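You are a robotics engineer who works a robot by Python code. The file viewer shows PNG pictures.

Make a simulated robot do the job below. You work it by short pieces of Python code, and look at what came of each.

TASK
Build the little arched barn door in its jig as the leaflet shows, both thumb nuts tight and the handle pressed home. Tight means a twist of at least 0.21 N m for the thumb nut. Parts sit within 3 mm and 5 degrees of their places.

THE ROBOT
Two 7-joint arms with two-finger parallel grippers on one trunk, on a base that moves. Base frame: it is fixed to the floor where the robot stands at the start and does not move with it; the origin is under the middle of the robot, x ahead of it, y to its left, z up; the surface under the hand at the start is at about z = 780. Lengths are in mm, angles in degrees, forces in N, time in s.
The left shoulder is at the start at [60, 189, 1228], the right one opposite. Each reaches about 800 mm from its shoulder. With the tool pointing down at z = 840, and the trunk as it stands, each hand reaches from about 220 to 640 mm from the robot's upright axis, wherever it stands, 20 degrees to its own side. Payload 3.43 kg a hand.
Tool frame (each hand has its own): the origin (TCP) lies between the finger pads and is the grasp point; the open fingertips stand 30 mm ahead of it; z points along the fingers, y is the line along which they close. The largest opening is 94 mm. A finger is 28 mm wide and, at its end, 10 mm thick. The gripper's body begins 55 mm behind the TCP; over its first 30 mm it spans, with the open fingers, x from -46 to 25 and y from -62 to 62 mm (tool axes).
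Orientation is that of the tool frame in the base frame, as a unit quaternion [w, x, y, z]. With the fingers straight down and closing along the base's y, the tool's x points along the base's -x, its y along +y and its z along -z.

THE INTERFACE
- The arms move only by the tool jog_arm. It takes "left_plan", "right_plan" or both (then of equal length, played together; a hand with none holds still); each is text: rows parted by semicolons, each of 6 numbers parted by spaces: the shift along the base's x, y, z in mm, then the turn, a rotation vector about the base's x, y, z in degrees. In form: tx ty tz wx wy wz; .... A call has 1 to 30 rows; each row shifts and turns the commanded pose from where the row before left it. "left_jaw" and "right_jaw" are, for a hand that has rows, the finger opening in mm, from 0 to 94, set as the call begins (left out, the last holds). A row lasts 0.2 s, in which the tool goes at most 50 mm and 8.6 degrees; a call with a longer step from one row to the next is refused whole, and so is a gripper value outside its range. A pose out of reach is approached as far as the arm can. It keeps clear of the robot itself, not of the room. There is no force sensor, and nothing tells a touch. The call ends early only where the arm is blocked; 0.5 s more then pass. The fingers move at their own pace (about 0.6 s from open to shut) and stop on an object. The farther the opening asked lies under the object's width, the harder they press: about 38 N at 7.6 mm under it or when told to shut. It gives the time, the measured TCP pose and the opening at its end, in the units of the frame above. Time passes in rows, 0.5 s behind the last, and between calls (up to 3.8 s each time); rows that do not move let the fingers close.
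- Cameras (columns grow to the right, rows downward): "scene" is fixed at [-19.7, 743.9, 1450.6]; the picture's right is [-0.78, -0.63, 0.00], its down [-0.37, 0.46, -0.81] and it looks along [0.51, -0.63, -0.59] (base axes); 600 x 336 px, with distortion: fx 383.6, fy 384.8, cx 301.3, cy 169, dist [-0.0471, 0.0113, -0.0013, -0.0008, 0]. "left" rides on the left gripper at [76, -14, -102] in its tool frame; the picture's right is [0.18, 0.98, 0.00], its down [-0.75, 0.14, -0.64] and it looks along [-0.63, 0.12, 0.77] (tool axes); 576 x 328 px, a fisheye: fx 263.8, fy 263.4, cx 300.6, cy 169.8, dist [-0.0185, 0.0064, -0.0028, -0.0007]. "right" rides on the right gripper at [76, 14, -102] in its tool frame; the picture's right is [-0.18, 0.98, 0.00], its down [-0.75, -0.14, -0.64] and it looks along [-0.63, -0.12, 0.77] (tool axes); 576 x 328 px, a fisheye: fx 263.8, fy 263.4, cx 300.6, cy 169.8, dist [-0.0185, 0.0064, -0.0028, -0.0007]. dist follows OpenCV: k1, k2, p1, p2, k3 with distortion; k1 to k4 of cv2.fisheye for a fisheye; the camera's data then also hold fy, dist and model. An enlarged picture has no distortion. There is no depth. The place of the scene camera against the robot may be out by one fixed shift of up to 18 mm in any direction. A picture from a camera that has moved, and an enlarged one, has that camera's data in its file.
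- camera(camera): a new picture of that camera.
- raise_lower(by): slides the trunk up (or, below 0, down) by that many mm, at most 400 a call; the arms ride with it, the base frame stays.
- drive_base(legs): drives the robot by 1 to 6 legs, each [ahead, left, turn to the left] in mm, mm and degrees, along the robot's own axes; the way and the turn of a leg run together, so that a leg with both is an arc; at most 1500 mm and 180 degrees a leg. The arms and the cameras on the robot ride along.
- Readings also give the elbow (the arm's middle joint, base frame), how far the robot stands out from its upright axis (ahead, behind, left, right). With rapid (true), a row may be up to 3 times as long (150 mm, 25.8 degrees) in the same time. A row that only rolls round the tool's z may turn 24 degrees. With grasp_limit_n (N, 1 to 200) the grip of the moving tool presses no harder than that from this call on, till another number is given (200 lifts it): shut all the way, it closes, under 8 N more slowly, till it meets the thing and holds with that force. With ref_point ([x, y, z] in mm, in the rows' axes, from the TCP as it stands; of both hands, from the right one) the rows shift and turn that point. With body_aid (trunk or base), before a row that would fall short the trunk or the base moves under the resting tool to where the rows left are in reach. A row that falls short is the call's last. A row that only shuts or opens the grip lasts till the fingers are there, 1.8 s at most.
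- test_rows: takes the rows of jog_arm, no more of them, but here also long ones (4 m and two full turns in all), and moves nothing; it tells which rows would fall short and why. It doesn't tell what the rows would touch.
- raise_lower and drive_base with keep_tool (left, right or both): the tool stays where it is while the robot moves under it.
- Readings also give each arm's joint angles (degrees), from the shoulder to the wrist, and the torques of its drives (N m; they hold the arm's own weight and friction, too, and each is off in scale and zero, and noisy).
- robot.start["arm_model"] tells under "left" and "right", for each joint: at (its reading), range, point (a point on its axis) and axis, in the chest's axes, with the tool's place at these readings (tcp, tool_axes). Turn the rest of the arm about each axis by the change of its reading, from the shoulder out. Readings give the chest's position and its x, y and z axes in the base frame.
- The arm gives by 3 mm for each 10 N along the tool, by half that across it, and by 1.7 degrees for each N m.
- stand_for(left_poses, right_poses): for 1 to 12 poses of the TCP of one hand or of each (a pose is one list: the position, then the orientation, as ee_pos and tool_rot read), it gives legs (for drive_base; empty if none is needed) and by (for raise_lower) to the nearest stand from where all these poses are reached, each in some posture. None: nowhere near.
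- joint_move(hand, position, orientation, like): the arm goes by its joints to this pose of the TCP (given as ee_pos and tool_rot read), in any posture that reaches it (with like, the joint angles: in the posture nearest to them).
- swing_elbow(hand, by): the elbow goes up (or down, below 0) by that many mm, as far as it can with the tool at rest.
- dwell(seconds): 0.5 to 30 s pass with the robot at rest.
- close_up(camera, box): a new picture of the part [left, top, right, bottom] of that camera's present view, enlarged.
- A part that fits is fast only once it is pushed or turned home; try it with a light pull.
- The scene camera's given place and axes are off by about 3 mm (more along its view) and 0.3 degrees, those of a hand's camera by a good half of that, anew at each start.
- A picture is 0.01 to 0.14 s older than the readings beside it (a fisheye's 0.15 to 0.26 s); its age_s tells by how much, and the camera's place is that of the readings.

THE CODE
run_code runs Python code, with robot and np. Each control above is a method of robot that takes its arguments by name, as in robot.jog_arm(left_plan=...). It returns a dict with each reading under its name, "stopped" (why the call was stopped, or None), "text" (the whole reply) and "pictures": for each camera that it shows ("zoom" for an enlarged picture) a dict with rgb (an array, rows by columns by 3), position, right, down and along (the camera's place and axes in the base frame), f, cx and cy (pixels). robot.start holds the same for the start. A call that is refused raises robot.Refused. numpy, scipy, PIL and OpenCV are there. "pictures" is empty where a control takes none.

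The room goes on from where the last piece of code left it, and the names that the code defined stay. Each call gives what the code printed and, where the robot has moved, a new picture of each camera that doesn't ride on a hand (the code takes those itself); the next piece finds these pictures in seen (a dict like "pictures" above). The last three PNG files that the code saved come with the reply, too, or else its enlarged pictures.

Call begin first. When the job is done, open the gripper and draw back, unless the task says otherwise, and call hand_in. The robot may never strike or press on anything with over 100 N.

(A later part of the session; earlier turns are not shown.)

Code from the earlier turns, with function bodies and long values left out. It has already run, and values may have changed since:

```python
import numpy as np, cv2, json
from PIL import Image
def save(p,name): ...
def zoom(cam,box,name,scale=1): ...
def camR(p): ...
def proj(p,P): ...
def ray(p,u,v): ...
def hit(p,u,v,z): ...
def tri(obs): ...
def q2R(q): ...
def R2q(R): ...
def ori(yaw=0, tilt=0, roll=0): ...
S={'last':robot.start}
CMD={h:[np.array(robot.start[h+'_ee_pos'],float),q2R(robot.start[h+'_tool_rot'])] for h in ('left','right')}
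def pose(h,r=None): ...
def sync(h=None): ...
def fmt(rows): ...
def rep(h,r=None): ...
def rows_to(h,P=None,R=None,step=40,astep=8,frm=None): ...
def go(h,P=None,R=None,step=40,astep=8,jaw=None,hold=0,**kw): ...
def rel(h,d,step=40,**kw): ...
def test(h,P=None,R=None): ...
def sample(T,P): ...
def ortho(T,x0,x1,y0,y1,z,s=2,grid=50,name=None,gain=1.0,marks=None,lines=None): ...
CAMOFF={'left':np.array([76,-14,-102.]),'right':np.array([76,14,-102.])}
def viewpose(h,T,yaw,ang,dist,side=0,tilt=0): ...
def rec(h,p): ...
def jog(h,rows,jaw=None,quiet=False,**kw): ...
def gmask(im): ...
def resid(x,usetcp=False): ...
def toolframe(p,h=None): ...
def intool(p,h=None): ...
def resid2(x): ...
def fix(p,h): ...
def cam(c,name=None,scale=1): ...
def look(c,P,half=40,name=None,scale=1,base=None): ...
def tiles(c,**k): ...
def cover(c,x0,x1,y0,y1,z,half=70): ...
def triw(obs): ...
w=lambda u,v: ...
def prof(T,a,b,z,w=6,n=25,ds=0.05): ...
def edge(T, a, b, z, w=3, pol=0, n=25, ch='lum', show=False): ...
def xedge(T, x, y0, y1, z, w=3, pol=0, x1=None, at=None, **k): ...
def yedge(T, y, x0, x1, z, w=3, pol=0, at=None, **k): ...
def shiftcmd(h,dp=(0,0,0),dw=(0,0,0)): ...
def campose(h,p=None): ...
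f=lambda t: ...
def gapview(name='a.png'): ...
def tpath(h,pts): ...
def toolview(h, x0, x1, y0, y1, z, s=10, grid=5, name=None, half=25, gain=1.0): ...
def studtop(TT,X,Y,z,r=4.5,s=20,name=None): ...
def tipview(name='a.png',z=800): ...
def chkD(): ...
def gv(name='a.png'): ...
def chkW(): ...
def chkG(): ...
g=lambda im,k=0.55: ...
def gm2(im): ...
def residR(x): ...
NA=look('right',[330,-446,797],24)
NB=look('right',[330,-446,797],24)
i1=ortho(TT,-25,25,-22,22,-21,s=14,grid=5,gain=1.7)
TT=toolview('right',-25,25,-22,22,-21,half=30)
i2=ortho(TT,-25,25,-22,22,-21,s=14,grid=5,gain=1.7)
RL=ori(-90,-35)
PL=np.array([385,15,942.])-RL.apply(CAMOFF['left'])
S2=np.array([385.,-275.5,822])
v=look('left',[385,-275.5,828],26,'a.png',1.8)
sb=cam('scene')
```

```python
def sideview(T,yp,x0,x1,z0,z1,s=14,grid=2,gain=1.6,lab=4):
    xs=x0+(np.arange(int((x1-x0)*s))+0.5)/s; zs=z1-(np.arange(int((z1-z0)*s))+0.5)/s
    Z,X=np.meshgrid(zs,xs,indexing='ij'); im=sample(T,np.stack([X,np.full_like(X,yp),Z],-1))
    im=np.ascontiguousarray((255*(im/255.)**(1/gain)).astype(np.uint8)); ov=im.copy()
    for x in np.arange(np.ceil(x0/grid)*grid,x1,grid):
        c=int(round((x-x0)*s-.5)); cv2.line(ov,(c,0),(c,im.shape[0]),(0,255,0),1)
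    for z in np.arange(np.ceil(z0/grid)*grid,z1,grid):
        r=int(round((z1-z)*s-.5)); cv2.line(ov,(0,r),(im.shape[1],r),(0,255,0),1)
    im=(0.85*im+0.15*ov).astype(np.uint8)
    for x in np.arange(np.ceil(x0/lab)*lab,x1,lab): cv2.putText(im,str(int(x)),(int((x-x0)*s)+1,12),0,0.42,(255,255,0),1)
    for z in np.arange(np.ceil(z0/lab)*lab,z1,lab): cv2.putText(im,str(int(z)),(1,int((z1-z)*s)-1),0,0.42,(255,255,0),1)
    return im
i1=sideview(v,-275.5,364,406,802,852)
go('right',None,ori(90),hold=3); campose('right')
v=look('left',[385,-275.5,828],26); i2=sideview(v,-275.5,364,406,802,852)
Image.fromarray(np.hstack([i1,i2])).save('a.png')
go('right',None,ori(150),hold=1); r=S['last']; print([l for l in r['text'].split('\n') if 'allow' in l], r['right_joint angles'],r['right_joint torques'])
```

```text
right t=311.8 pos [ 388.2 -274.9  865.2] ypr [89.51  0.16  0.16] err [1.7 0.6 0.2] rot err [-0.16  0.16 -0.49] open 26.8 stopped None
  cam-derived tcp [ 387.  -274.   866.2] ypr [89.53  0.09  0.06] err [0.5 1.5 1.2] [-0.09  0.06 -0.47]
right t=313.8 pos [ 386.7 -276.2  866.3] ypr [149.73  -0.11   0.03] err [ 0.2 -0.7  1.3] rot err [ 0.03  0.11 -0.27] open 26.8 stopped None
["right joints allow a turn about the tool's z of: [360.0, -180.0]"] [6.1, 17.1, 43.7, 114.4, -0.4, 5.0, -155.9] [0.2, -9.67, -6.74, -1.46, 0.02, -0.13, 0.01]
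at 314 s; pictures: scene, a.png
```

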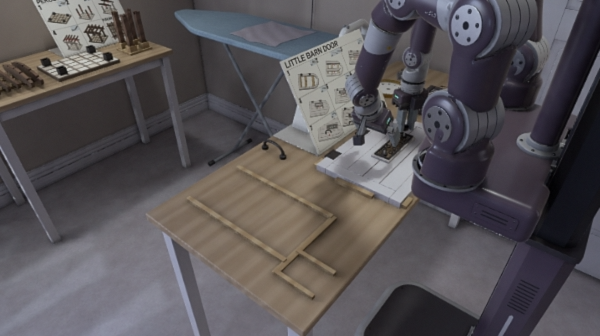

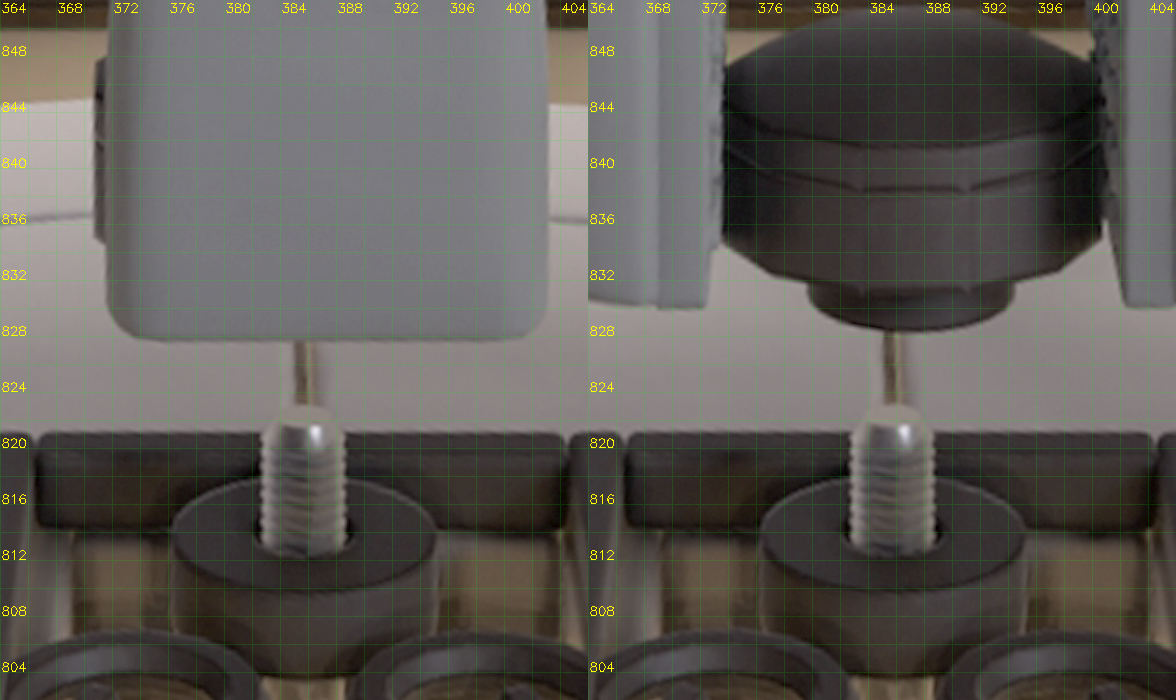

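```python
ECC=np.array([2.7,0,0])
def nutpose(c,yaw,ecc=None):
    R=ori(yaw); e=ECC if ecc is None else ecc; return np.array(c,float)-R.apply(e),R
YAW=160
NC=np.array([385.3,-276.6,860.])
P,R=nutpose(NC,YAW); go('right',P,R,hold=3); campose('right')
def chkN(Sx,zs=None):
    v=look('left',[Sx[0],Sx[1],826],26); i1=sideview(v,Sx[1],364,406,800,846)
    zt=(pose('right')[0][2]+cam('right')['O'][2])/2
    TT=toolview('right',-15,15,-5,40,-35,half=26)
    i2=ortho(TT,-23,23,-15,31,813.3-zt,s=14,grid=2,gain=1.8)
    Image.fromarray(np.hstack([i1,i2])).save('a.png'); return TT,zt
TT,zt=chkN(S2)
```

```text
right t=314.8 pos [ 383.4 -274.4  860.4] ypr [159.83   0.06   0.34] err [0.6 1.3 0.4] rot err [-0.34  0.06 -0.17] open 26.8 stopped None
  cam-derived tcp [ 383.4 -275.4  861.2] ypr [159.69   0.03   0.26] err [0.6 0.2 1.2] [-0.25  0.06 -0.31]
at 315 s; pictures: scene, a.png
```

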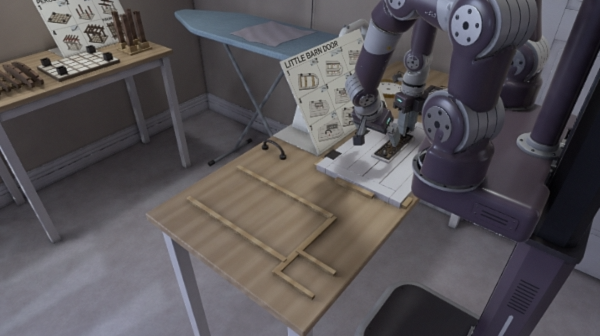

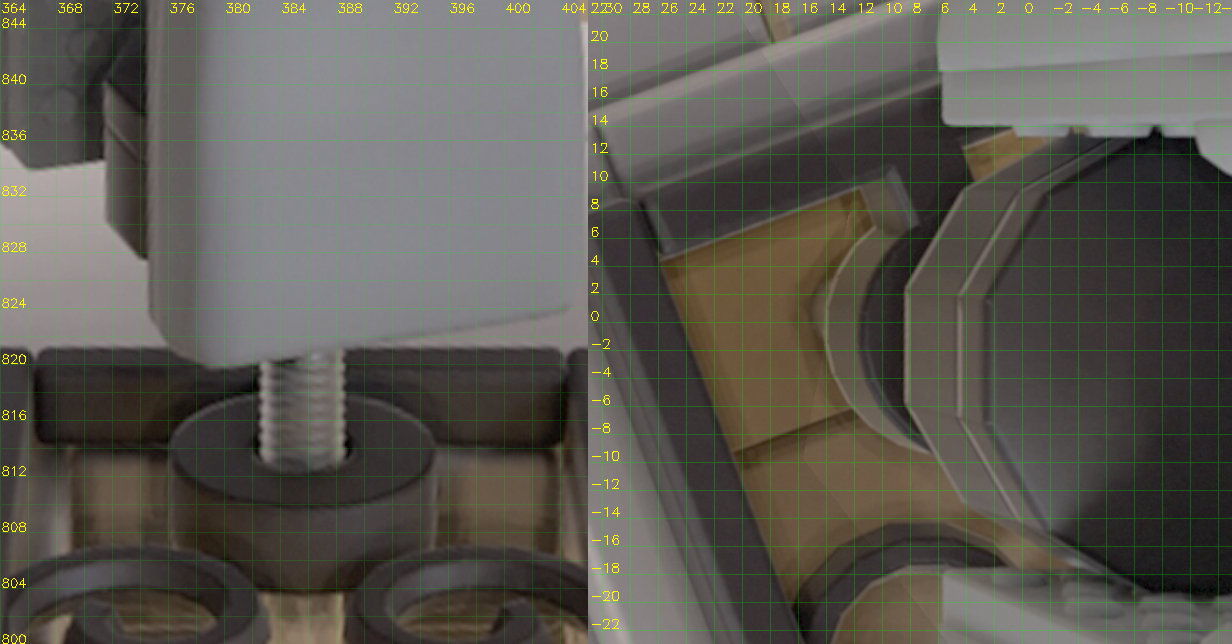

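```python
NC=np.array([385.6,-276.2,854.5])
P,R=nutpose(NC,YAW); go('right',P,R,step=1.5,hold=3); campose('right'); print(S['last']['right_joint torques'])
TT,zt=chkN(S2)
```

```text
right t=316.3 pos [ 384.6 -274.9  853.8] ypr [159.83   0.06   0.34] err [ 1.5  0.4 -0.7] rot err [-0.34  0.06 -0.17] open 26.8 stopped None
  cam-derived tcp [ 384.6 -274.2  855.5] ypr [159.72  -0.01   0.18] err [1.6 1.1 1. ] [-0.16  0.07 -0.28]
[-0.26, -9.28, -6.62, -1.42, 0.01, -0.08, -0.01]
at 316 s; pictures: scene, a.png
```

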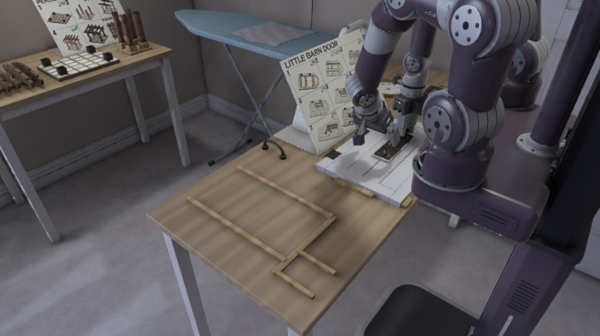

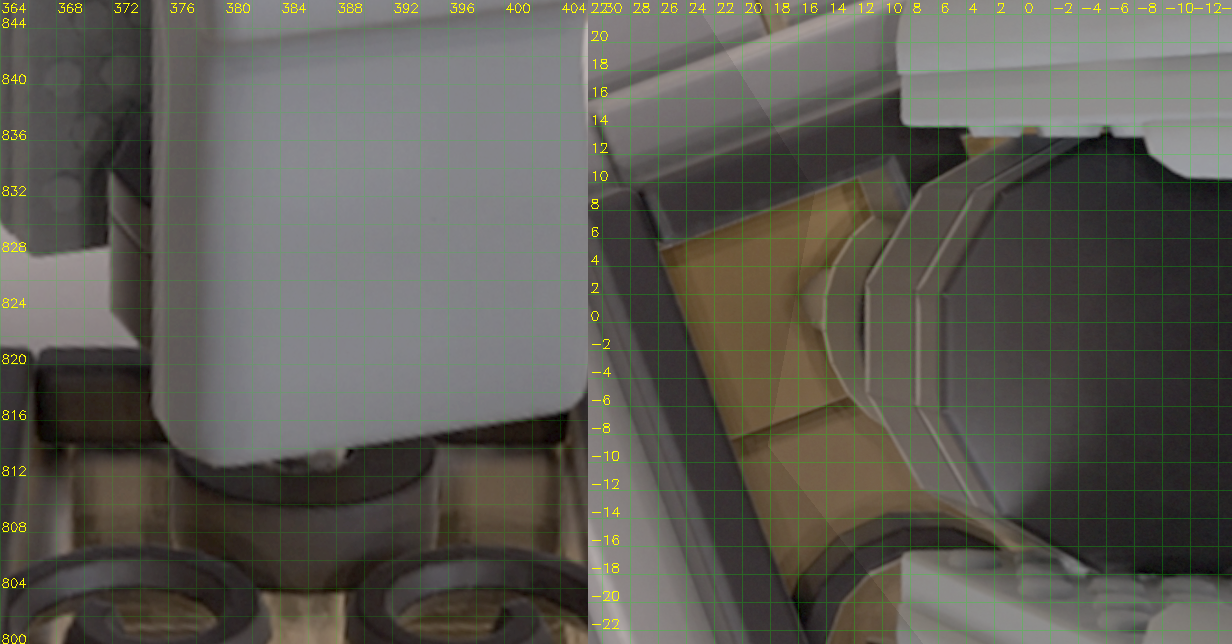

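```python
def track(ref,cur,box,s=14):
    # box in px of ref; returns dx, dz in mm
    l,t,r_,b=box; T_=cv2.cvtColor(ref[t:b,l:r_],cv2.COLOR_RGB2GRAY); m=cv2.matchTemplate(cv2.cvtColor(cur,cv2.COLOR_RGB2GRAY),T_,cv2.TM_CCOEFF_NORMED)
    _,mx,_,loc=cv2.minMaxLoc(m); return round((loc[0]-l)/s,2),round(-(loc[1]-t)/s,2),round(mx,2)
def raw_side(Sx):
    v=look('left',[Sx[0],Sx[1],826],30); xs=360+(np.arange(50*14)+.5)/14; zs=850-(np.arange(50*14)+.5)/14
    Z,X=np.meshgrid(zs,xs,indexing='ij'); im=sample(v,np.stack([X,np.full_like(X,Sx[1]),Z],-1)); return (255*(im/255.)**.6).astype(np.uint8)
ref=raw_side(S2); ims=[ref]
for i in range(2):
    rel('right',[0,0,-1.5],hold=3); cur=raw_side(S2); ims.append(cur)
    print(track(ref,cur,(40,130,230,330)),S['last']['right_joint torques'])
Image.fromarray(np.hstack([i[:,:500] for i in ims])).save('a.png')
```

```text
right t=317.2 pos [ 383.3 -274.2  852. ] ypr [159.83  -0.05   0.36] err [ 0.2  1.1 -1. ] rot err [-0.32  0.17 -0.17] open 26.8 stopped None
(0.0, -1.93, 0.99) [0.0, -9.37, -7.63, -2.31, 0.03, -0.64, -0.01]
right t=318.1 pos [ 383.3 -274.2  852. ] ypr [159.83   0.06   0.34] err [0.2 1.1 0.5] rot err [-0.34  0.06 -0.17] open 26.8 stopped None
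(1.43, -0.21, 0.99) [0.39, -8.37, -5.71, -2.19, -0.12, -0.21, 0.03]
at 318 s; pictures: scene, a.png
```

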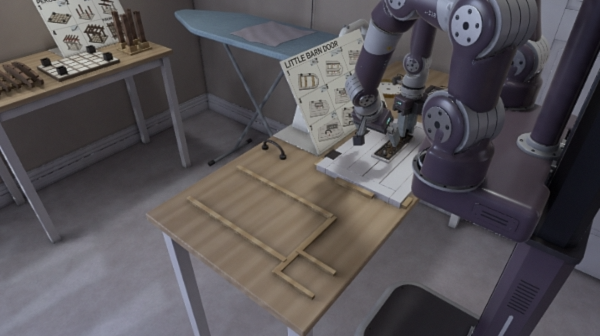

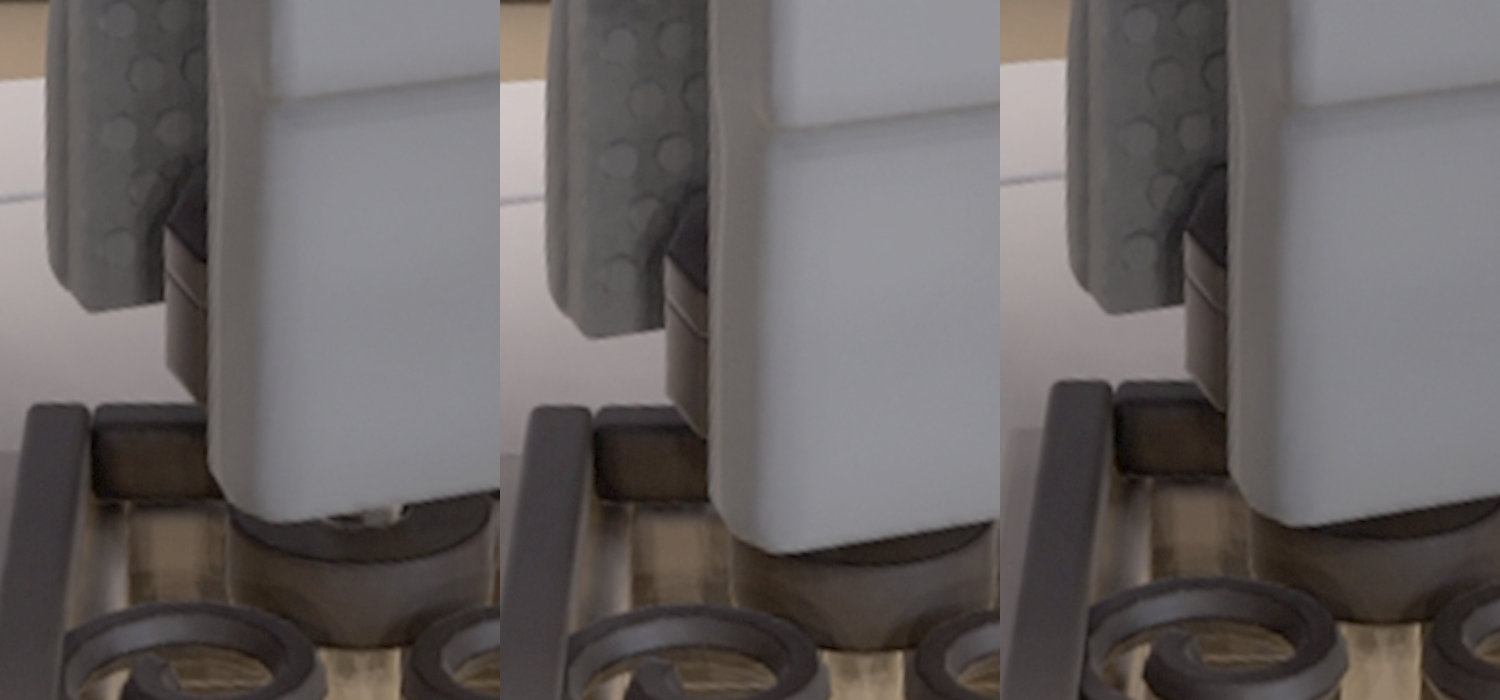

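```python
def turn(h,c0,yaw0,yaw1,dz,ecc,astep=8,hold=1,jaw=None):
    n=max(1,int(np.ceil(abs(yaw1-yaw0)/astep))); rows=[]; Pp,Rp=CMD[h][0].copy(),CMD[h][1]
    for i in range(1,n+1):
        P,R=nutpose(np.array(c0)+[0,0,dz*i/n],yaw0+(yaw1-yaw0)*i/n,ecc)
        rows.append(list(P-Pp)+list((R*Rp.inv()).as_rotvec(degrees=True))); Pp,Rp=P,R
    r=jog(h,rows+[[0]*6]*hold,jaw); print('    q7',r[h+'_joint angles'][6],'torques',r[h+'_joint torques']); return np.array(c0)+[0,0,dz]
NC[2]=CMD['right'][0][2]
y=160
for y1 in (90,0,-90,-170):
    NC=turn('right',NC,y,y1,-(y-y1)/360*1.0,ECC); y=y1
    if y1 in (90,-90):
        v=look('left',[385,-275.5,824],26); globals()['im%d'%(y1>0)]=sideview(v,-275.5,364,406,800,846)
Image.fromarray(np.hstack([im1,im0])).save('a.png')
```

```text
right t=320.4 pos [ 386.7 -272.8  852.2] ypr [89.43 -0.16  0.32] err [1.1 0.7 0.9] rot err [ 0.16  0.32 -0.57] open 26.8 stopped None
    q7 -95.6 torques [-0.33, -8.45, -7.35, -2.93, -0.05, -0.5, 0.02]
right t=323.2 pos [ 388.1 -275.5  852. ] ypr [-0.46 -0.11  0.23] err [-0.2  0.7  0.9] rot err [ 0.23 -0.11 -0.46] open 26.8 stopped None
    q7 -8.8 torques [0.61, -9.63, -6.93, -1.82, 0.07, -0.3, 0.04]
right t=326.0 pos [ 386.6 -278.3  851.3] ypr [-90.32   0.24   0.08] err [1.  0.6 0.5] rot err [ 0.24 -0.08 -0.32] open 26.8 stopped None
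    q7 49.0 torques [0.59, -10.3, -6.63, -1.59, 0.01, -0.19, -0.05]
right t=328.4 pos [ 383.5 -277.5  851. ] ypr [-170.6    -0.24    0.1 ] err [ 0.6 -0.8  0.4] rot err [-0.13  0.22 -0.6 ] open 26.8 stopped None
    q7 88.9 torques [-0.14, -9.6, -7.06, -1.64, 0.06, -0.58, 0.07]
at 328 s; pictures: scene, a.png
```

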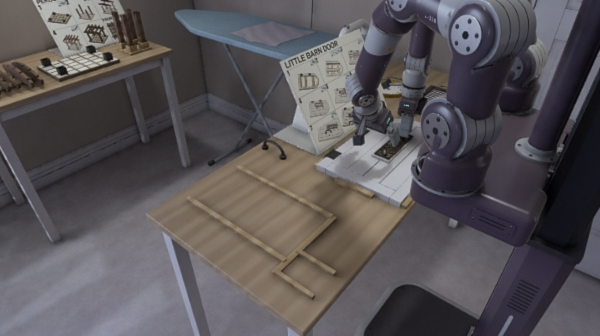

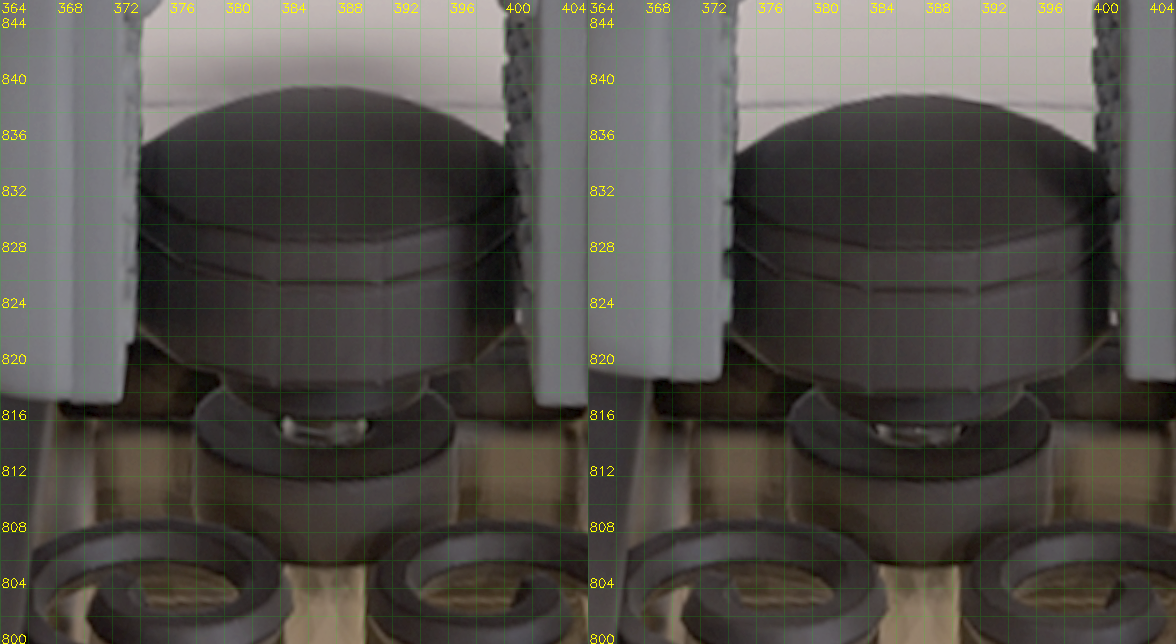

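```python
Z0=np.zeros(3)
def rewind(c,y0,y1,h='right'):
    jog(h,[[0]*6]*2,jaw=37,quiet=True)
    P,R=nutpose(c,y0,Z0); go(h,P,R,quiet=True)
    n=int(np.ceil(abs(y1-y0)/20)); jog(h,[[0,0,0,0,0,(y1-y0)/n]]*n+[[0]*6],quiet=False); print('    joints',S['last'][h+'_joint angles'])
def nutside(Sx):
    v=look('left',[Sx[0],Sx[1],822],24); return sideview(v,Sx[1],366,408,802,842)
NC=np.array([385.2,-276.3,850.6])
rewind(NC,-170,-90); iA=nutside(S2)
rewind(NC,-90,160)
jog('right',[[0]*6]*5,jaw=0,grasp_limit_n=20); campose('right')
TT=toolview('right',-25,25,-22,22,-20,half=30); iB=ortho(TT,-20,20,-20,20,-20,s=14,grid=5,gain=1.7)
Image.fromarray(np.hstack([iA,iB])).save('a.png')
```

```text
right t=331.2 pos [ 386.  -276.5  850.1] ypr [-90.16   0.16  -0.16] err [ 0.8 -0.2 -0.5] rot err [ 0.16  0.16 -0.16] open 36.7 stopped None
    joints [6.2, 26.8, 30.2, 123.0, 35.1, 0.0, 48.4]
right t=335.1 pos [ 386.9 -277.6  852.4] ypr [160.19  -0.21   0.15] err [ 1.7 -1.3  1.8] rot err [-0.07  0.25  0.19] open 36.7 stopped None
    joints [6.2, 28.1, 27.4, 124.6, -88.6, 0.2, -78.0]
right t=336.7 pos [ 386.5 -276.5  852. ] ypr [159.72   0.13   0.09] err [ 1.3 -0.2  1.4] rot err [-0.13 -0.09 -0.28] open 27.5 stopped None
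  cam-derived tcp [ 385.7 -276.2  852.6] ypr [159.62   0.28   0.04] err [0.5 0.1 2. ] [-0.13 -0.26 -0.38]
at 337 s; pictures: scene, a.png
```

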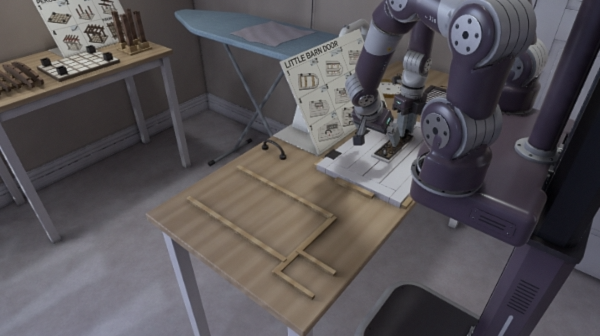

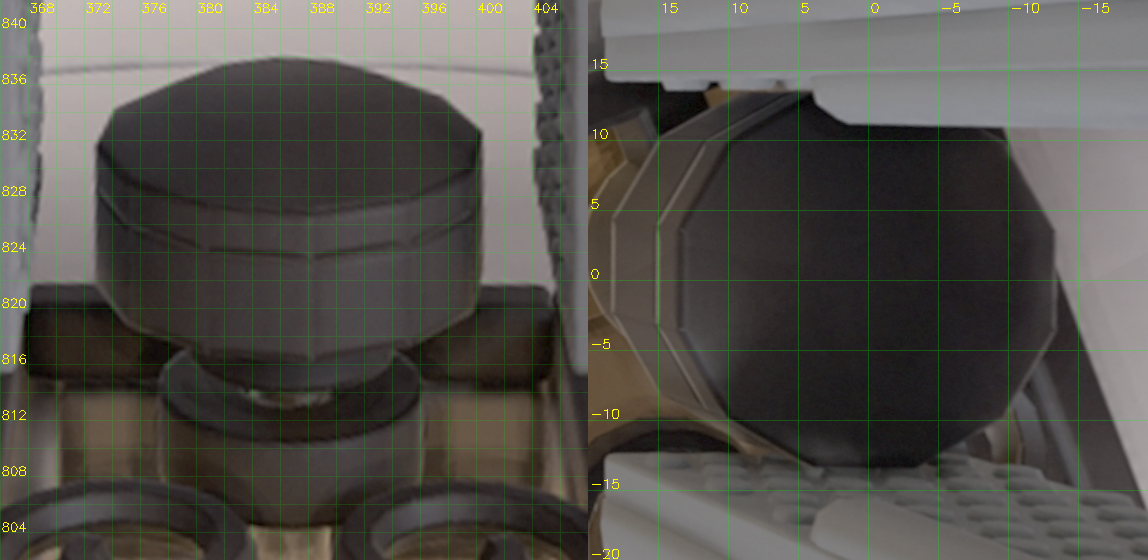

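```python
def spin(c,y0,y1,pitch=1.0,seg=60,h='right',lim=0.15):
    y=y0; c=np.array(c,float)
    while y>y1+1e-6:
        d=min(seg,y-y1); n=int(np.ceil(d/8)); rows=[[0,0,-d/360*pitch/n,0,0,-d/n]]*n+[[0]*6]
        r=jog(h,rows,quiet=True); y-=d; c[2]-=d/360*pitch
        P,R=pose(h); e=(R*CMD[h][1].inv()).as_rotvec(degrees=True)
        tq=r[h+'_joint torques']; q=r[h+'_joint angles']
        print('yaw %.0f'%y,'pos err',np.round(P-CMD[h][0],1),'lag %.2f'%e[2],'t5 %.2f t7 %.2f'%(tq[4],tq[6]),'q567',q[4:],'open',r[h+'_opening'])
        if abs(tq[6])>lim: break
    return c,y
NC,y=spin(NC,160,-170)
iA=nutside(S2)
rewind(NC,y,y+80); iB=nutside(S2)
Image.fromarray(np.hstack([iA,iB])).save('a.png'); y+=80
```

```text
yaw 100 pos err [ 1.  -0.4  1.5] lag -0.34 t5 0.05 t7 0.03 q567 [-58.0, 0.3, -47.9] open 27.6
yaw 40 pos err [ 1.2 -0.1  0.6] lag -0.38 t5 0.02 t7 0.05 q567 [-27.9, 0.5, -18.3] open 27.6
yaw -20 pos err [0.8 0.5 1.1] lag -0.17 t5 0.10 t7 -0.04 q567 [0.0, -1.3, 13.8] open 27.6
yaw -80 pos err [1.1 0.7 1. ] lag -0.51 t5 0.05 t7 0.06 q567 [27.1, 0.3, 46.8] open 27.6
yaw -140 pos err [1.3 0.2 1. ] lag -0.12 t5 0.06 t7 0.05 q567 [57.3, 0.2, 76.1] open 27.6
yaw -170 pos err [1.8 1.  1.3] lag -0.48 t5 0.07 t7 0.06 q567 [72.9, -0.1, 91.2] open 27.5
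right t=349.7 pos [ 386.  -276.7  852.3] ypr [-90.    -0.08  -0.08] err [ 0.8 -0.4  2.6] rot err [-0.08  0.08  0.  ] open 37.5 stopped None
    joints [6.1, 27.4, 28.6, 124.2, 33.3, -0.2, 50.4]
at 350 s; pictures: scene, a.png
```

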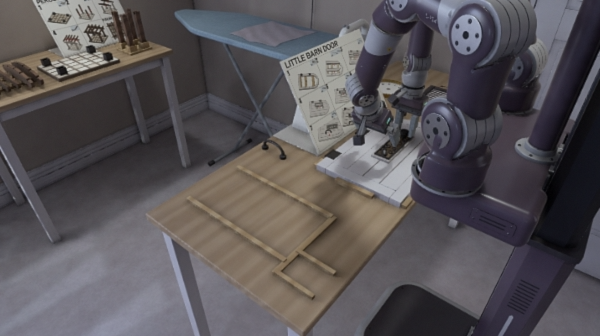

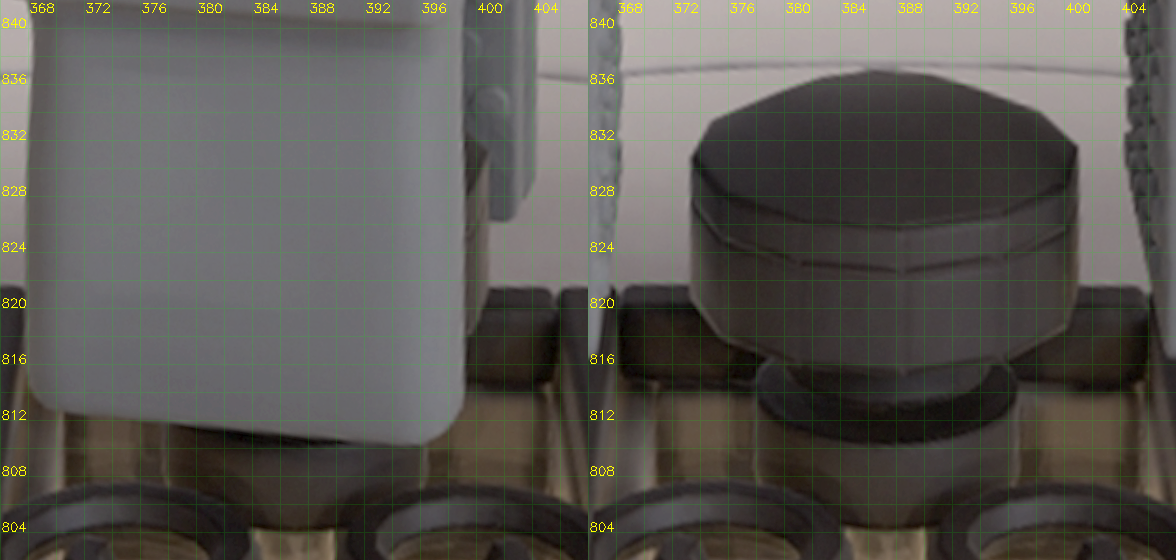

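```python
NC[2]-=0.8
rewind(NC,y,160); jog('right',[[0]*6]*5,jaw=0)
NC,y=spin(NC,160,-170,seg=55)
rewind(NC,y,y+80); y+=80; iB=nutside(S2); Image.fromarray(iB).save('a.png')
```

```text
right t=353.9 pos [ 385.9 -277.1  850.8] ypr [159.85   0.     0.  ] err [ 0.7 -0.8  1.9] rot err [-0.   -0.   -0.15] open 37.5 stopped None
    joints [6.2, 25.7, 34.5, 119.8, -88.7, 0.0, -77.6]
right t=355.4 pos [ 386.  -276.9  850.9] ypr [159.85   0.02   0.11] err [ 0.8 -0.6  2. ] rot err [-0.11  0.02 -0.15] open 26.9 stopped None
yaw 105 pos err [0.4 1.3 3.2] lag -0.46 t5 0.05 t7 0.04 q567 [-60.9, -0.1, -50.2] open 26.9
yaw 50 pos err [0.  1.5 3.1] lag -0.56 t5 0.05 t7 -0.01 q567 [-33.0, 0.1, -22.9] open 26.9
yaw -5 pos err [0.1 1.8 3.2] lag -0.50 t5 0.14 t7 -0.02 q567 [-5.1, -0.9, 4.0] open 26.9
yaw -60 pos err [1.5 0.7 1.3] lag -0.51 t5 0.08 t7 0.06 q567 [22.6, 0.1, 31.3] open 26.9
yaw -115 pos err [1.8 0.6 1.5] lag -0.58 t5 0.04 t7 0.06 q567 [50.3, 0.1, 58.5] open 27.1
yaw -170 pos err [1.5 0.3 1.4] lag -0.60 t5 0.03 t7 0.09 q567 [78.1, -0.1, 85.9] open 27.1
right t=368.6 pos [ 386.  -276.6  850.5] ypr [-90.24  -0.08  -0.08] err [ 0.8 -0.3  2.5] rot err [-0.08  0.08 -0.24] open 37.0 stopped None
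    joints [6.2, 27.0, 29.9, 123.3, 38.2, -0.2, 45.5]
at 369 s; pictures: scene, a.png
```

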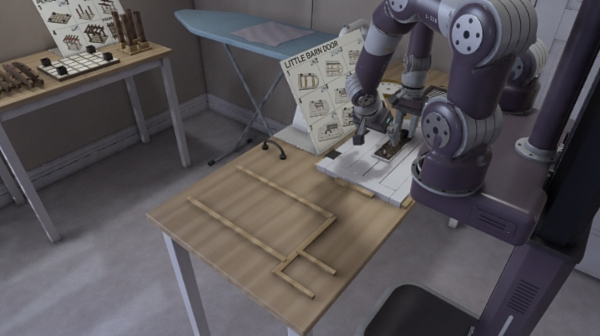

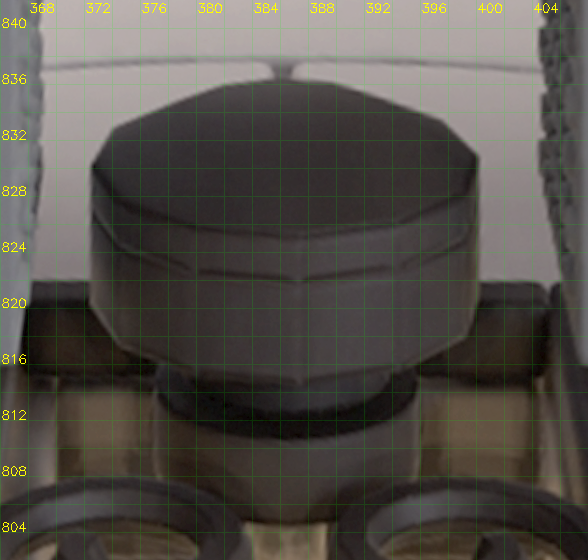

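```python
rewind(NC,y,160); jog('right',[[0]*6]*5,jaw=0,grasp_limit_n=25)
NC,y=spin(NC,160,-170,seg=15,lim=0.16)
```

```text
right t=372.6 pos [ 386.5 -278.   849.7] ypr [159.38  -0.16   0.38] err [ 1.3 -1.7  1.7] rot err [-0.3   0.29 -0.62] open 37.0 stopped None
    joints [6.1, 25.8, 34.1, 120.1, -83.6, 0.3, -82.2]
right t=374.1 pos [ 386.9 -277.7  849.9] ypr [159.38  -0.11   0.02] err [ 1.7 -1.4  1.9] rot err [ 0.02  0.11 -0.62] open 26.5 stopped None
yaw 145 pos err [ 1.6 -1.6  2. ] lag -0.64 t5 0.04 t7 0.05 q567 [-76.2, 0.0, -74.8] open 26.5
yaw 130 pos err [ 1.5 -1.7  1.9] lag -0.57 t5 0.09 t7 0.04 q567 [-68.7, 0.0, -67.3] open 26.5
yaw 115 pos err [ 1.3 -1.8  2. ] lag -0.50 t5 0.05 t7 0.04 q567 [-61.2, 0.1, -59.8] open 26.5
yaw 100 pos err [ 1.1 -1.9  1.9] lag -0.51 t5 0.04 t7 0.06 q567 [-53.8, 0.0, -52.4] open 26.5
yaw 85 pos err [ 1.  -1.9  1.9] lag -0.68 t5 0.07 t7 0.05 q567 [-46.2, 0.1, -44.8] open 26.5
yaw 70 pos err [ 1.3 -1.7  2. ] lag -0.62 t5 0.08 t7 0.05 q567 [-38.6, 0.2, -37.3] open 26.5
yaw 55 pos err [1.8 0.1 3.1] lag -0.23 t5 0.04 t7 0.05 q567 [-31.1, 0.6, -29.7] open 26.5
yaw 40 pos err [1.6 0.4 3.1] lag -0.38 t5 -0.05 t7 0.01 q567 [-23.3, 0.7, -22.5] open 26.5
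yaw 25 pos err [1.6 0.4 3.1] lag -0.51 t5 0.06 t7 0.02 q567 [-15.7, 0.1, -15.2] open 26.5
yaw 10 pos err [1.5 0.6 3.2] lag -0.71 t5 -0.09 t7 0.01 q567 [-7.5, -0.5, -8.4] open 26.5
yaw -5 pos err [0.4 1.8 2.1] lag -0.50 t5 0.03 t7 0.08 q567 [1.8, 0.7, -2.7] open 26.5
yaw -20 pos err [0.6 1.6 2.1] lag -0.62 t5 -0.12 t7 0.07 q567 [10.4, 1.6, 3.5] open 26.5
yaw -35 pos err [ 0.3 -0.5  2.2] lag -0.64 t5 0.08 t7 0.07 q567 [16.7, 0.9, 12.1] open 26.5
yaw -50 pos err [ 0.5 -0.5  2.2] lag -0.67 t5 0.07 t7 0.05 q567 [24.0, 1.1, 19.7] open 26.5
yaw -65 pos err [ 0.5 -0.2  2.2] lag -0.50 t5 0.07 t7 0.05 q567 [31.4, 0.2, 27.5] open 26.5
yaw -80 pos err [ 0.7 -0.3  2.2] lag -0.34 t5 0.02 t7 0.04 q567 [38.7, 0.4, 34.9] open 26.5
yaw -95 pos err [ 0.8 -0.2  2.2] lag -0.43 t5 0.07 t7 0.05 q567 [46.3, 0.3, 42.5] open 26.5
yaw -110 pos err [3.1 1.5 3.5] lag -0.36 t5 0.06 t7 0.02 q567 [53.8, 0.1, 50.1] open 26.5
yaw -125 pos err [3.2 1.5 3.5] lag -0.23 t5 0.06 t7 0.01 q567 [61.2, 0.0, 57.7] open 26.5
yaw -140 pos err [3.3 1.4 3.5] lag -0.23 t5 0.09 t7 0.07 q567 [68.7, 0.0, 65.2] open 26.5
yaw -155 pos err [2.7 1.6 3.5] lag -0.40 t5 0.07 t7 0.06 q567 [76.3, 0.0, 72.7] open 26.5
yaw -170 pos err [2.8 1.8 3.6] lag -0.48 t5 0.06 t7 0.08 q567 [84.0, -0.2, 80.4] open 26.5
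at 392 s; pictures: scene
```

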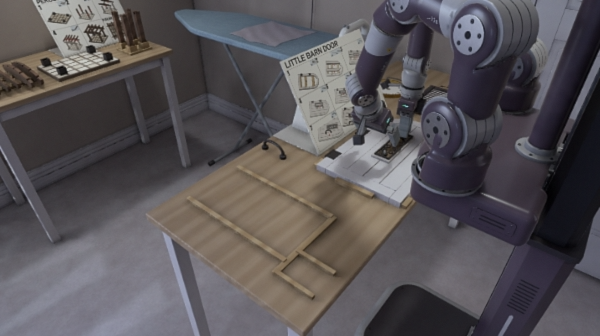

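```python
rewind(NC,y,y+80); y+=80; iB=nutside(S2); Image.fromarray(iB).resize((1176,1120)).save('a.png'); campose('right');
```

```text
right t=394.2 pos [ 387.1 -274.6  850. ] ypr [-90.16   0.16  -0.  ] err [1.9 1.7 2.9] rot err [ 0.16 -0.   -0.16] open 36.5 stopped None
    joints [6.2, 26.3, 31.2, 122.3, 43.5, 0.2, 40.2]
  cam-derived tcp [ 386.8 -274.6  851.9] ypr [-90.22   0.26  -0.06] err [1.6 1.7 4.8] [ 0.26  0.06 -0.22]
at 394 s; pictures: scene, a.png
```

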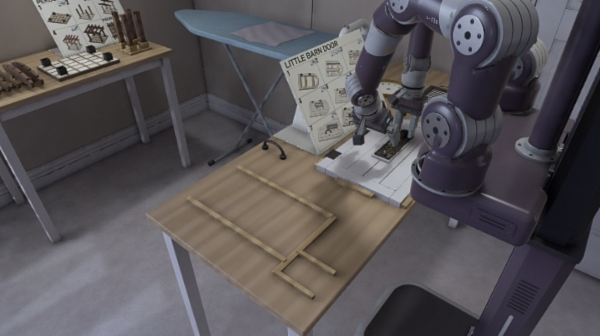

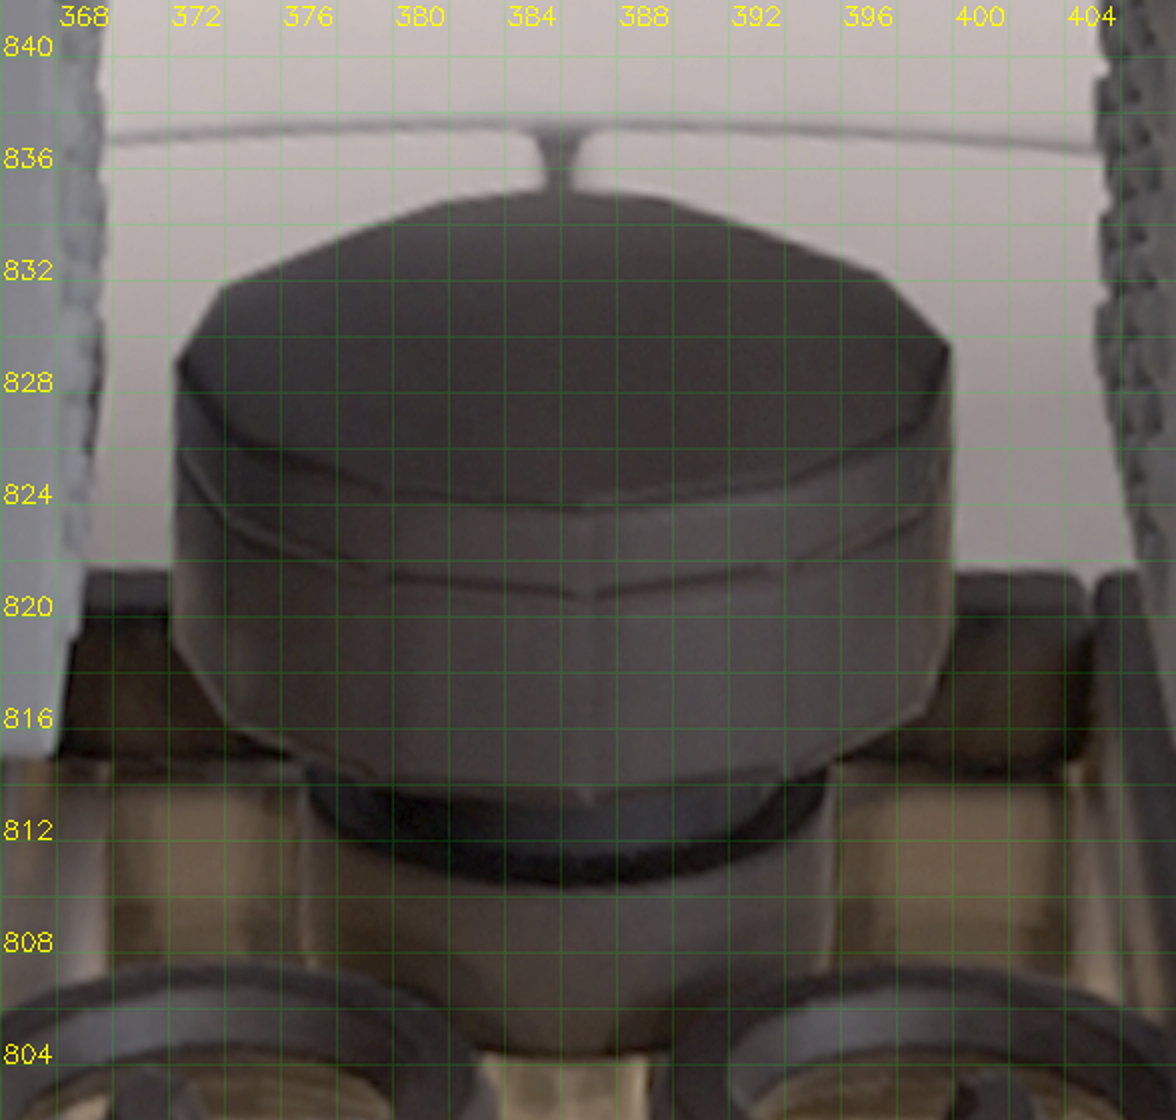

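```python
NC[2]-=1.0
rewind(NC,y,130); jog('right',[[0]*6]*5,jaw=0,grasp_limit_n=30)
NC,y=spin(NC,130,-110,seg=8,lim=0.16)
```

```text
right t=397.8 pos [ 386.5 -273.8  848. ] ypr [129.69   0.04   0.36] err [1.3 2.5 1.9] rot err [-0.26  0.25 -0.31] open 36.5 stopped None
    joints [5.6, 26.8, 30.9, 122.4, -66.5, 0.3, -69.1]
right t=399.3 pos [ 385.6 -275.3  850. ] ypr [129.33   0.1   -0.05] err [0.4 1.  3.9] rot err [-0.05 -0.1  -0.67] open 27.0 stopped None
yaw 122 pos err [0.5 1.  4. ] lag -0.41 t5 0.06 t7 0.05 q567 [-62.7, -0.1, -65.3] open 27.0
yaw 114 pos err [0.8 0.9 4. ] lag -0.33 t5 0.05 t7 0.05 q567 [-58.8, -0.2, -61.4] open 27.0
yaw 106 pos err [1.4 1.3 3.6] lag -0.47 t5 0.10 t7 0.09 q567 [-54.6, -0.1, -57.3] open 27.0
yaw 98 pos err [1.5 1.3 3.6] lag -0.30 t5 0.06 t7 0.10 q567 [-50.7, -0.2, -53.4] open 27.0
yaw 90 pos err [1.6 1.3 3.7] lag -0.32 t5 0.07 t7 0.00 q567 [-46.7, -0.3, -49.4] open 27.0
yaw 82 pos err [1.8 1.3 3.7] lag -0.44 t5 0.08 t7 0.08 q567 [-42.6, 0.0, -45.2] open 27.0
yaw 74 pos err [1.9 1.3 3.6] lag -0.35 t5 0.08 t7 0.12 q567 [-38.7, 0.0, -41.3] open 27.0
yaw 66 pos err [-0.3  2.7  3.9] lag -0.34 t5 0.12 t7 0.10 q567 [-34.7, -0.1, -37.3] open 27.0
yaw 58 pos err [1.5 0.7 3.7] lag -0.26 t5 0.13 t7 0.10 q567 [-31.0, -0.4, -33.5] open 27.0
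yaw 50 pos err [1.5 0.6 3.8] lag -0.20 t5 0.15 t7 0.12 q567 [-27.0, -0.5, -29.5] open 27.0
yaw 42 pos err [1.5 0.4 3.8] lag -0.31 t5 0.14 t7 0.12 q567 [-23.0, -0.7, -25.4] open 27.0
yaw 34 pos err [1.5 0.4 3.8] lag -0.06 t5 0.05 t7 0.14 q567 [-19.2, -0.9, -21.5] open 27.0
yaw 26 pos err [1.3 0.1 2.8] lag -0.46 t5 0.04 t7 0.04 q567 [-15.0, -0.6, -17.3] open 27.0
yaw 18 pos err [1.2 0.  2.8] lag -0.39 t5 0.16 t7 0.17 q567 [-11.2, -0.8, -13.3] open 27.0
at 408 s; pictures: scene
```

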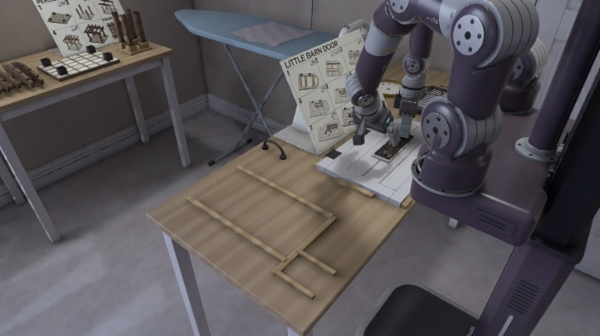

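```python
NC,y=spin(NC,y,-170,seg=8,lim=0.36)
```

```text
yaw 10 pos err [ 1.3 -0.1  2.8] lag -0.24 t5 0.03 t7 0.07 q567 [-7.6, -0.9, -8.8] open 27.0
yaw 2 pos err [1.2 0.1 2.8] lag -0.28 t5 0.09 t7 0.14 q567 [-2.0, -0.8, -6.2] open 27.0
yaw -6 pos err [0.9 0.3 2.8] lag -0.07 t5 0.13 t7 0.14 q567 [0.7, -0.8, -1.1] open 27.0
yaw -14 pos err [0.8 0.3 3.1] lag -0.25 t5 0.00 t7 0.11 q567 [3.1, -0.8, 5.0] open 27.0
yaw -22 pos err [2.8 1.9 3.7] lag -0.49 t5 0.06 t7 0.15 q567 [7.2, 2.0, 8.7] open 27.0
yaw -30 pos err [1.4 0.6 3.5] lag -0.13 t5 0.16 t7 0.21 q567 [9.2, 0.6, 14.7] open 27.0
yaw -38 pos err [1.4 0.4 3.5] lag -0.17 t5 0.22 t7 0.25 q567 [13.2, 0.8, 18.5] open 27.0
yaw -46 pos err [1.5 0.1 3.6] lag -0.26 t5 0.19 t7 0.20 q567 [17.1, 1.0, 22.5] open 27.1
yaw -54 pos err [2.5 0.9 5.8] lag -0.36 t5 0.27 t7 0.21 q567 [20.9, 0.5, 26.8] open 27.1
yaw -62 pos err [2.  1.1 5.6] lag -0.26 t5 0.24 t7 0.28 q567 [25.0, -0.3, 31.0] open 27.1
yaw -70 pos err [0.7 0.4 4. ] lag -0.37 t5 0.17 t7 0.20 q567 [28.9, 0.1, 35.1] open 27.1
yaw -78 pos err [0.7 0.7 4. ] lag -0.07 t5 0.31 t7 0.25 q567 [32.8, -0.2, 39.1] open 26.8
yaw -86 pos err [0.6 0.7 4. ] lag -0.27 t5 0.26 t7 0.20 q567 [36.7, 0.4, 43.0] open 26.8
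yaw -94 pos err [0.6 0.9 4.2] lag 0.03 t5 0.31 t7 0.31 q567 [40.5, 0.3, 46.9] open 26.8
yaw -102 pos err [-0.1  1.7  3.7] lag -0.18 t5 0.30 t7 0.26 q567 [44.7, 0.0, 51.1] open 27.0
yaw -110 pos err [0. 2. 4.] lag -0.36 t5 0.16 t7 0.12 q567 [49.0, -0.4, 55.4] open 27.1
yaw -118 pos err [0.3 2.  4. ] lag -0.41 t5 0.19 t7 0.20 q567 [52.8, 0.2, 59.3] open 26.9
yaw -126 pos err [0.5 1.2 4.5] lag -0.25 t5 0.14 t7 0.12 q567 [56.9, -0.1, 63.3] open 26.6
yaw -134 pos err [1.2 1.7 4.5] lag -0.20 t5 0.25 t7 0.23 q567 [60.8, 0.0, 67.2] open 26.6
yaw -142 pos err [1.  1.6 4.8] lag -0.19 t5 0.31 t7 0.28 q567 [64.9, -0.3, 71.2] open 26.9
yaw -150 pos err [1.3 1.7 4.8] lag -0.20 t5 0.02 t7 0.05 q567 [68.9, -0.2, 75.1] open 26.9
yaw -158 pos err [1.3 1.6 4.6] lag -0.10 t5 0.30 t7 0.22 q567 [72.8, -0.2, 79.1] open 27.2
yaw -166 pos err [0.1 1.4 5.5] lag -0.45 t5 0.24 t7 0.20 q567 [76.9, 0.0, 83.1] open 27.1
yaw -170 pos err [0.6 1.6 5.4] lag -0.36 t5 0.14 t7 0.16 q567 [78.9, -0.1, 85.1] open 27.2
at 423 s; pictures: scene
```

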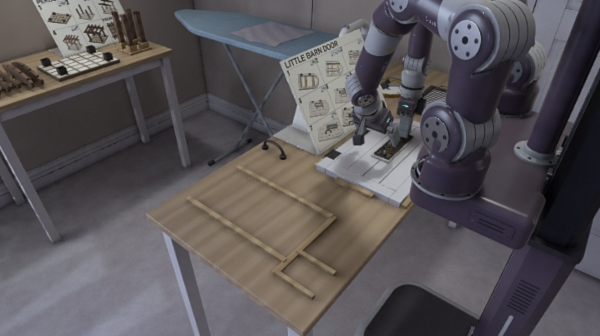

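```python
campose('right')
TT=toolview('right',-25,25,-22,22,-21,half=30); iB=ortho(TT,-20,20,-20,22,-21,s=14,grid=5,gain=1.7)
for i in range(3):
    r=jog('right',[[0]*6]*2,quiet=True); print(r['right_joint torques'],r['right_opening'])
rewind(NC,y,y+80); y+=80; iA=nutside(S2); campose('right')
Image.fromarray(np.hstack([iA,iB])).save('a.png')
```

```text
cam-derived tcp [ 385.8 -274.6  851.9] ypr [-170.3    -0.38    0.01] err [0.6 1.7 6.7] [-0.07  0.37 -0.3 ]
[0.24, -10.55, -6.38, -2.39, 0.13, -0.46, 0.11] 27.2
[0.62, -9.91, -7.09, -2.26, 0.01, -0.24, 0.07] 27.2
[0.74, -10.46, -7.21, -2.09, 0.02, -0.28, 0.0] 27.2
right t=426.7 pos [ 386.5 -274.8  848.4] ypr [-90.     0.08   0.08] err [1.3 1.5 3.2] rot err [ 0.08 -0.08  0.  ] open 37.0 stopped None
    joints [6.0, 27.2, 27.2, 125.4, 39.0, 0.1, 44.7]
  cam-derived tcp [ 384.9 -274.4  850.5] ypr [-90.05   0.08  -0.11] err [-0.3  1.9  5.3] [ 0.08  0.11 -0.05]
at 427 s; pictures: scene, a.png
```

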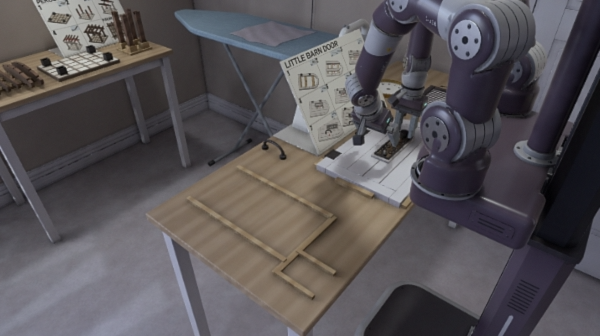

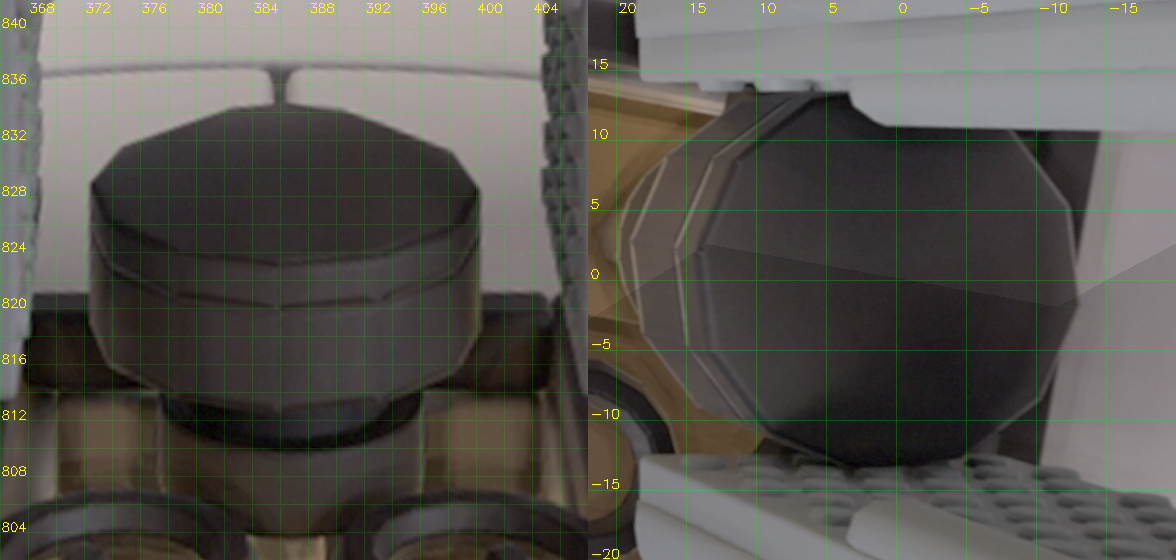

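```python
shiftcmd('right',(0,0,0))
NC[2]-=0.5
rewind(NC,y,107); y=107
jog('right',[[0]*6]*5,jaw=0,grasp_limit_n=200)
def strip(Sx):
    v=look('left',[Sx[0],Sx[1],822],22); return sideview(v,Sx[1],370,402,808,828,s=14,gain=1.9)
ims=[strip(S2)]
for i in range(5):
    r=jog('right',[[0,0,0,0,0,-6]],quiet=True); y-=6
    P,R=pose('right'); e=(R*CMD['right'][1].inv()).as_rotvec(degrees=True)
    print(y,'lag %.2f'%e[2],r['right_joint torques'][4:],r['right_opening'],np.round(P-CMD['right'][0],1)); ims.append(strip(S2))
Image.fromarray(np.hstack([np.vstack(ims[:3]),np.vstack(ims[3:])])).save('a.png')
```

```text
right t=430.0 pos [ 384.5 -275.1  847.8] ypr [106.67   0.14   0.18] err [-0.7  1.2  3.1] rot err [-0.18  0.14 -0.33] open 37.0 stopped None
    joints [5.9, 25.4, 32.6, 121.9, -58.6, 0.1, -54.4]
right t=431.4 pos [ 384.9 -274.9  848. ] ypr [106.58   0.14   0.18] err [-0.3  1.4  3.3] rot err [-0.18  0.14 -0.42] open 27.1 stopped None
101 lag -0.04 [0.29, -0.58, 0.23] 27.1 [-0.5  1.3  4.1]
95 lag -0.06 [0.18, -0.42, 0.12] 26.9 [-0.6  1.7  4.2]
89 lag -0.13 [0.26, -0.52, 0.23] 26.4 [-0.6  1.2  4.1]
83 lag 0.03 [0.33, -0.61, 0.31] 26.5 [-0.6  1.2  4.1]
77 lag 0.25 [0.41, -1.04, 0.35] 26.5 [-0.5  1.2  4.1]
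at 434 s; pictures: scene, a.png
```

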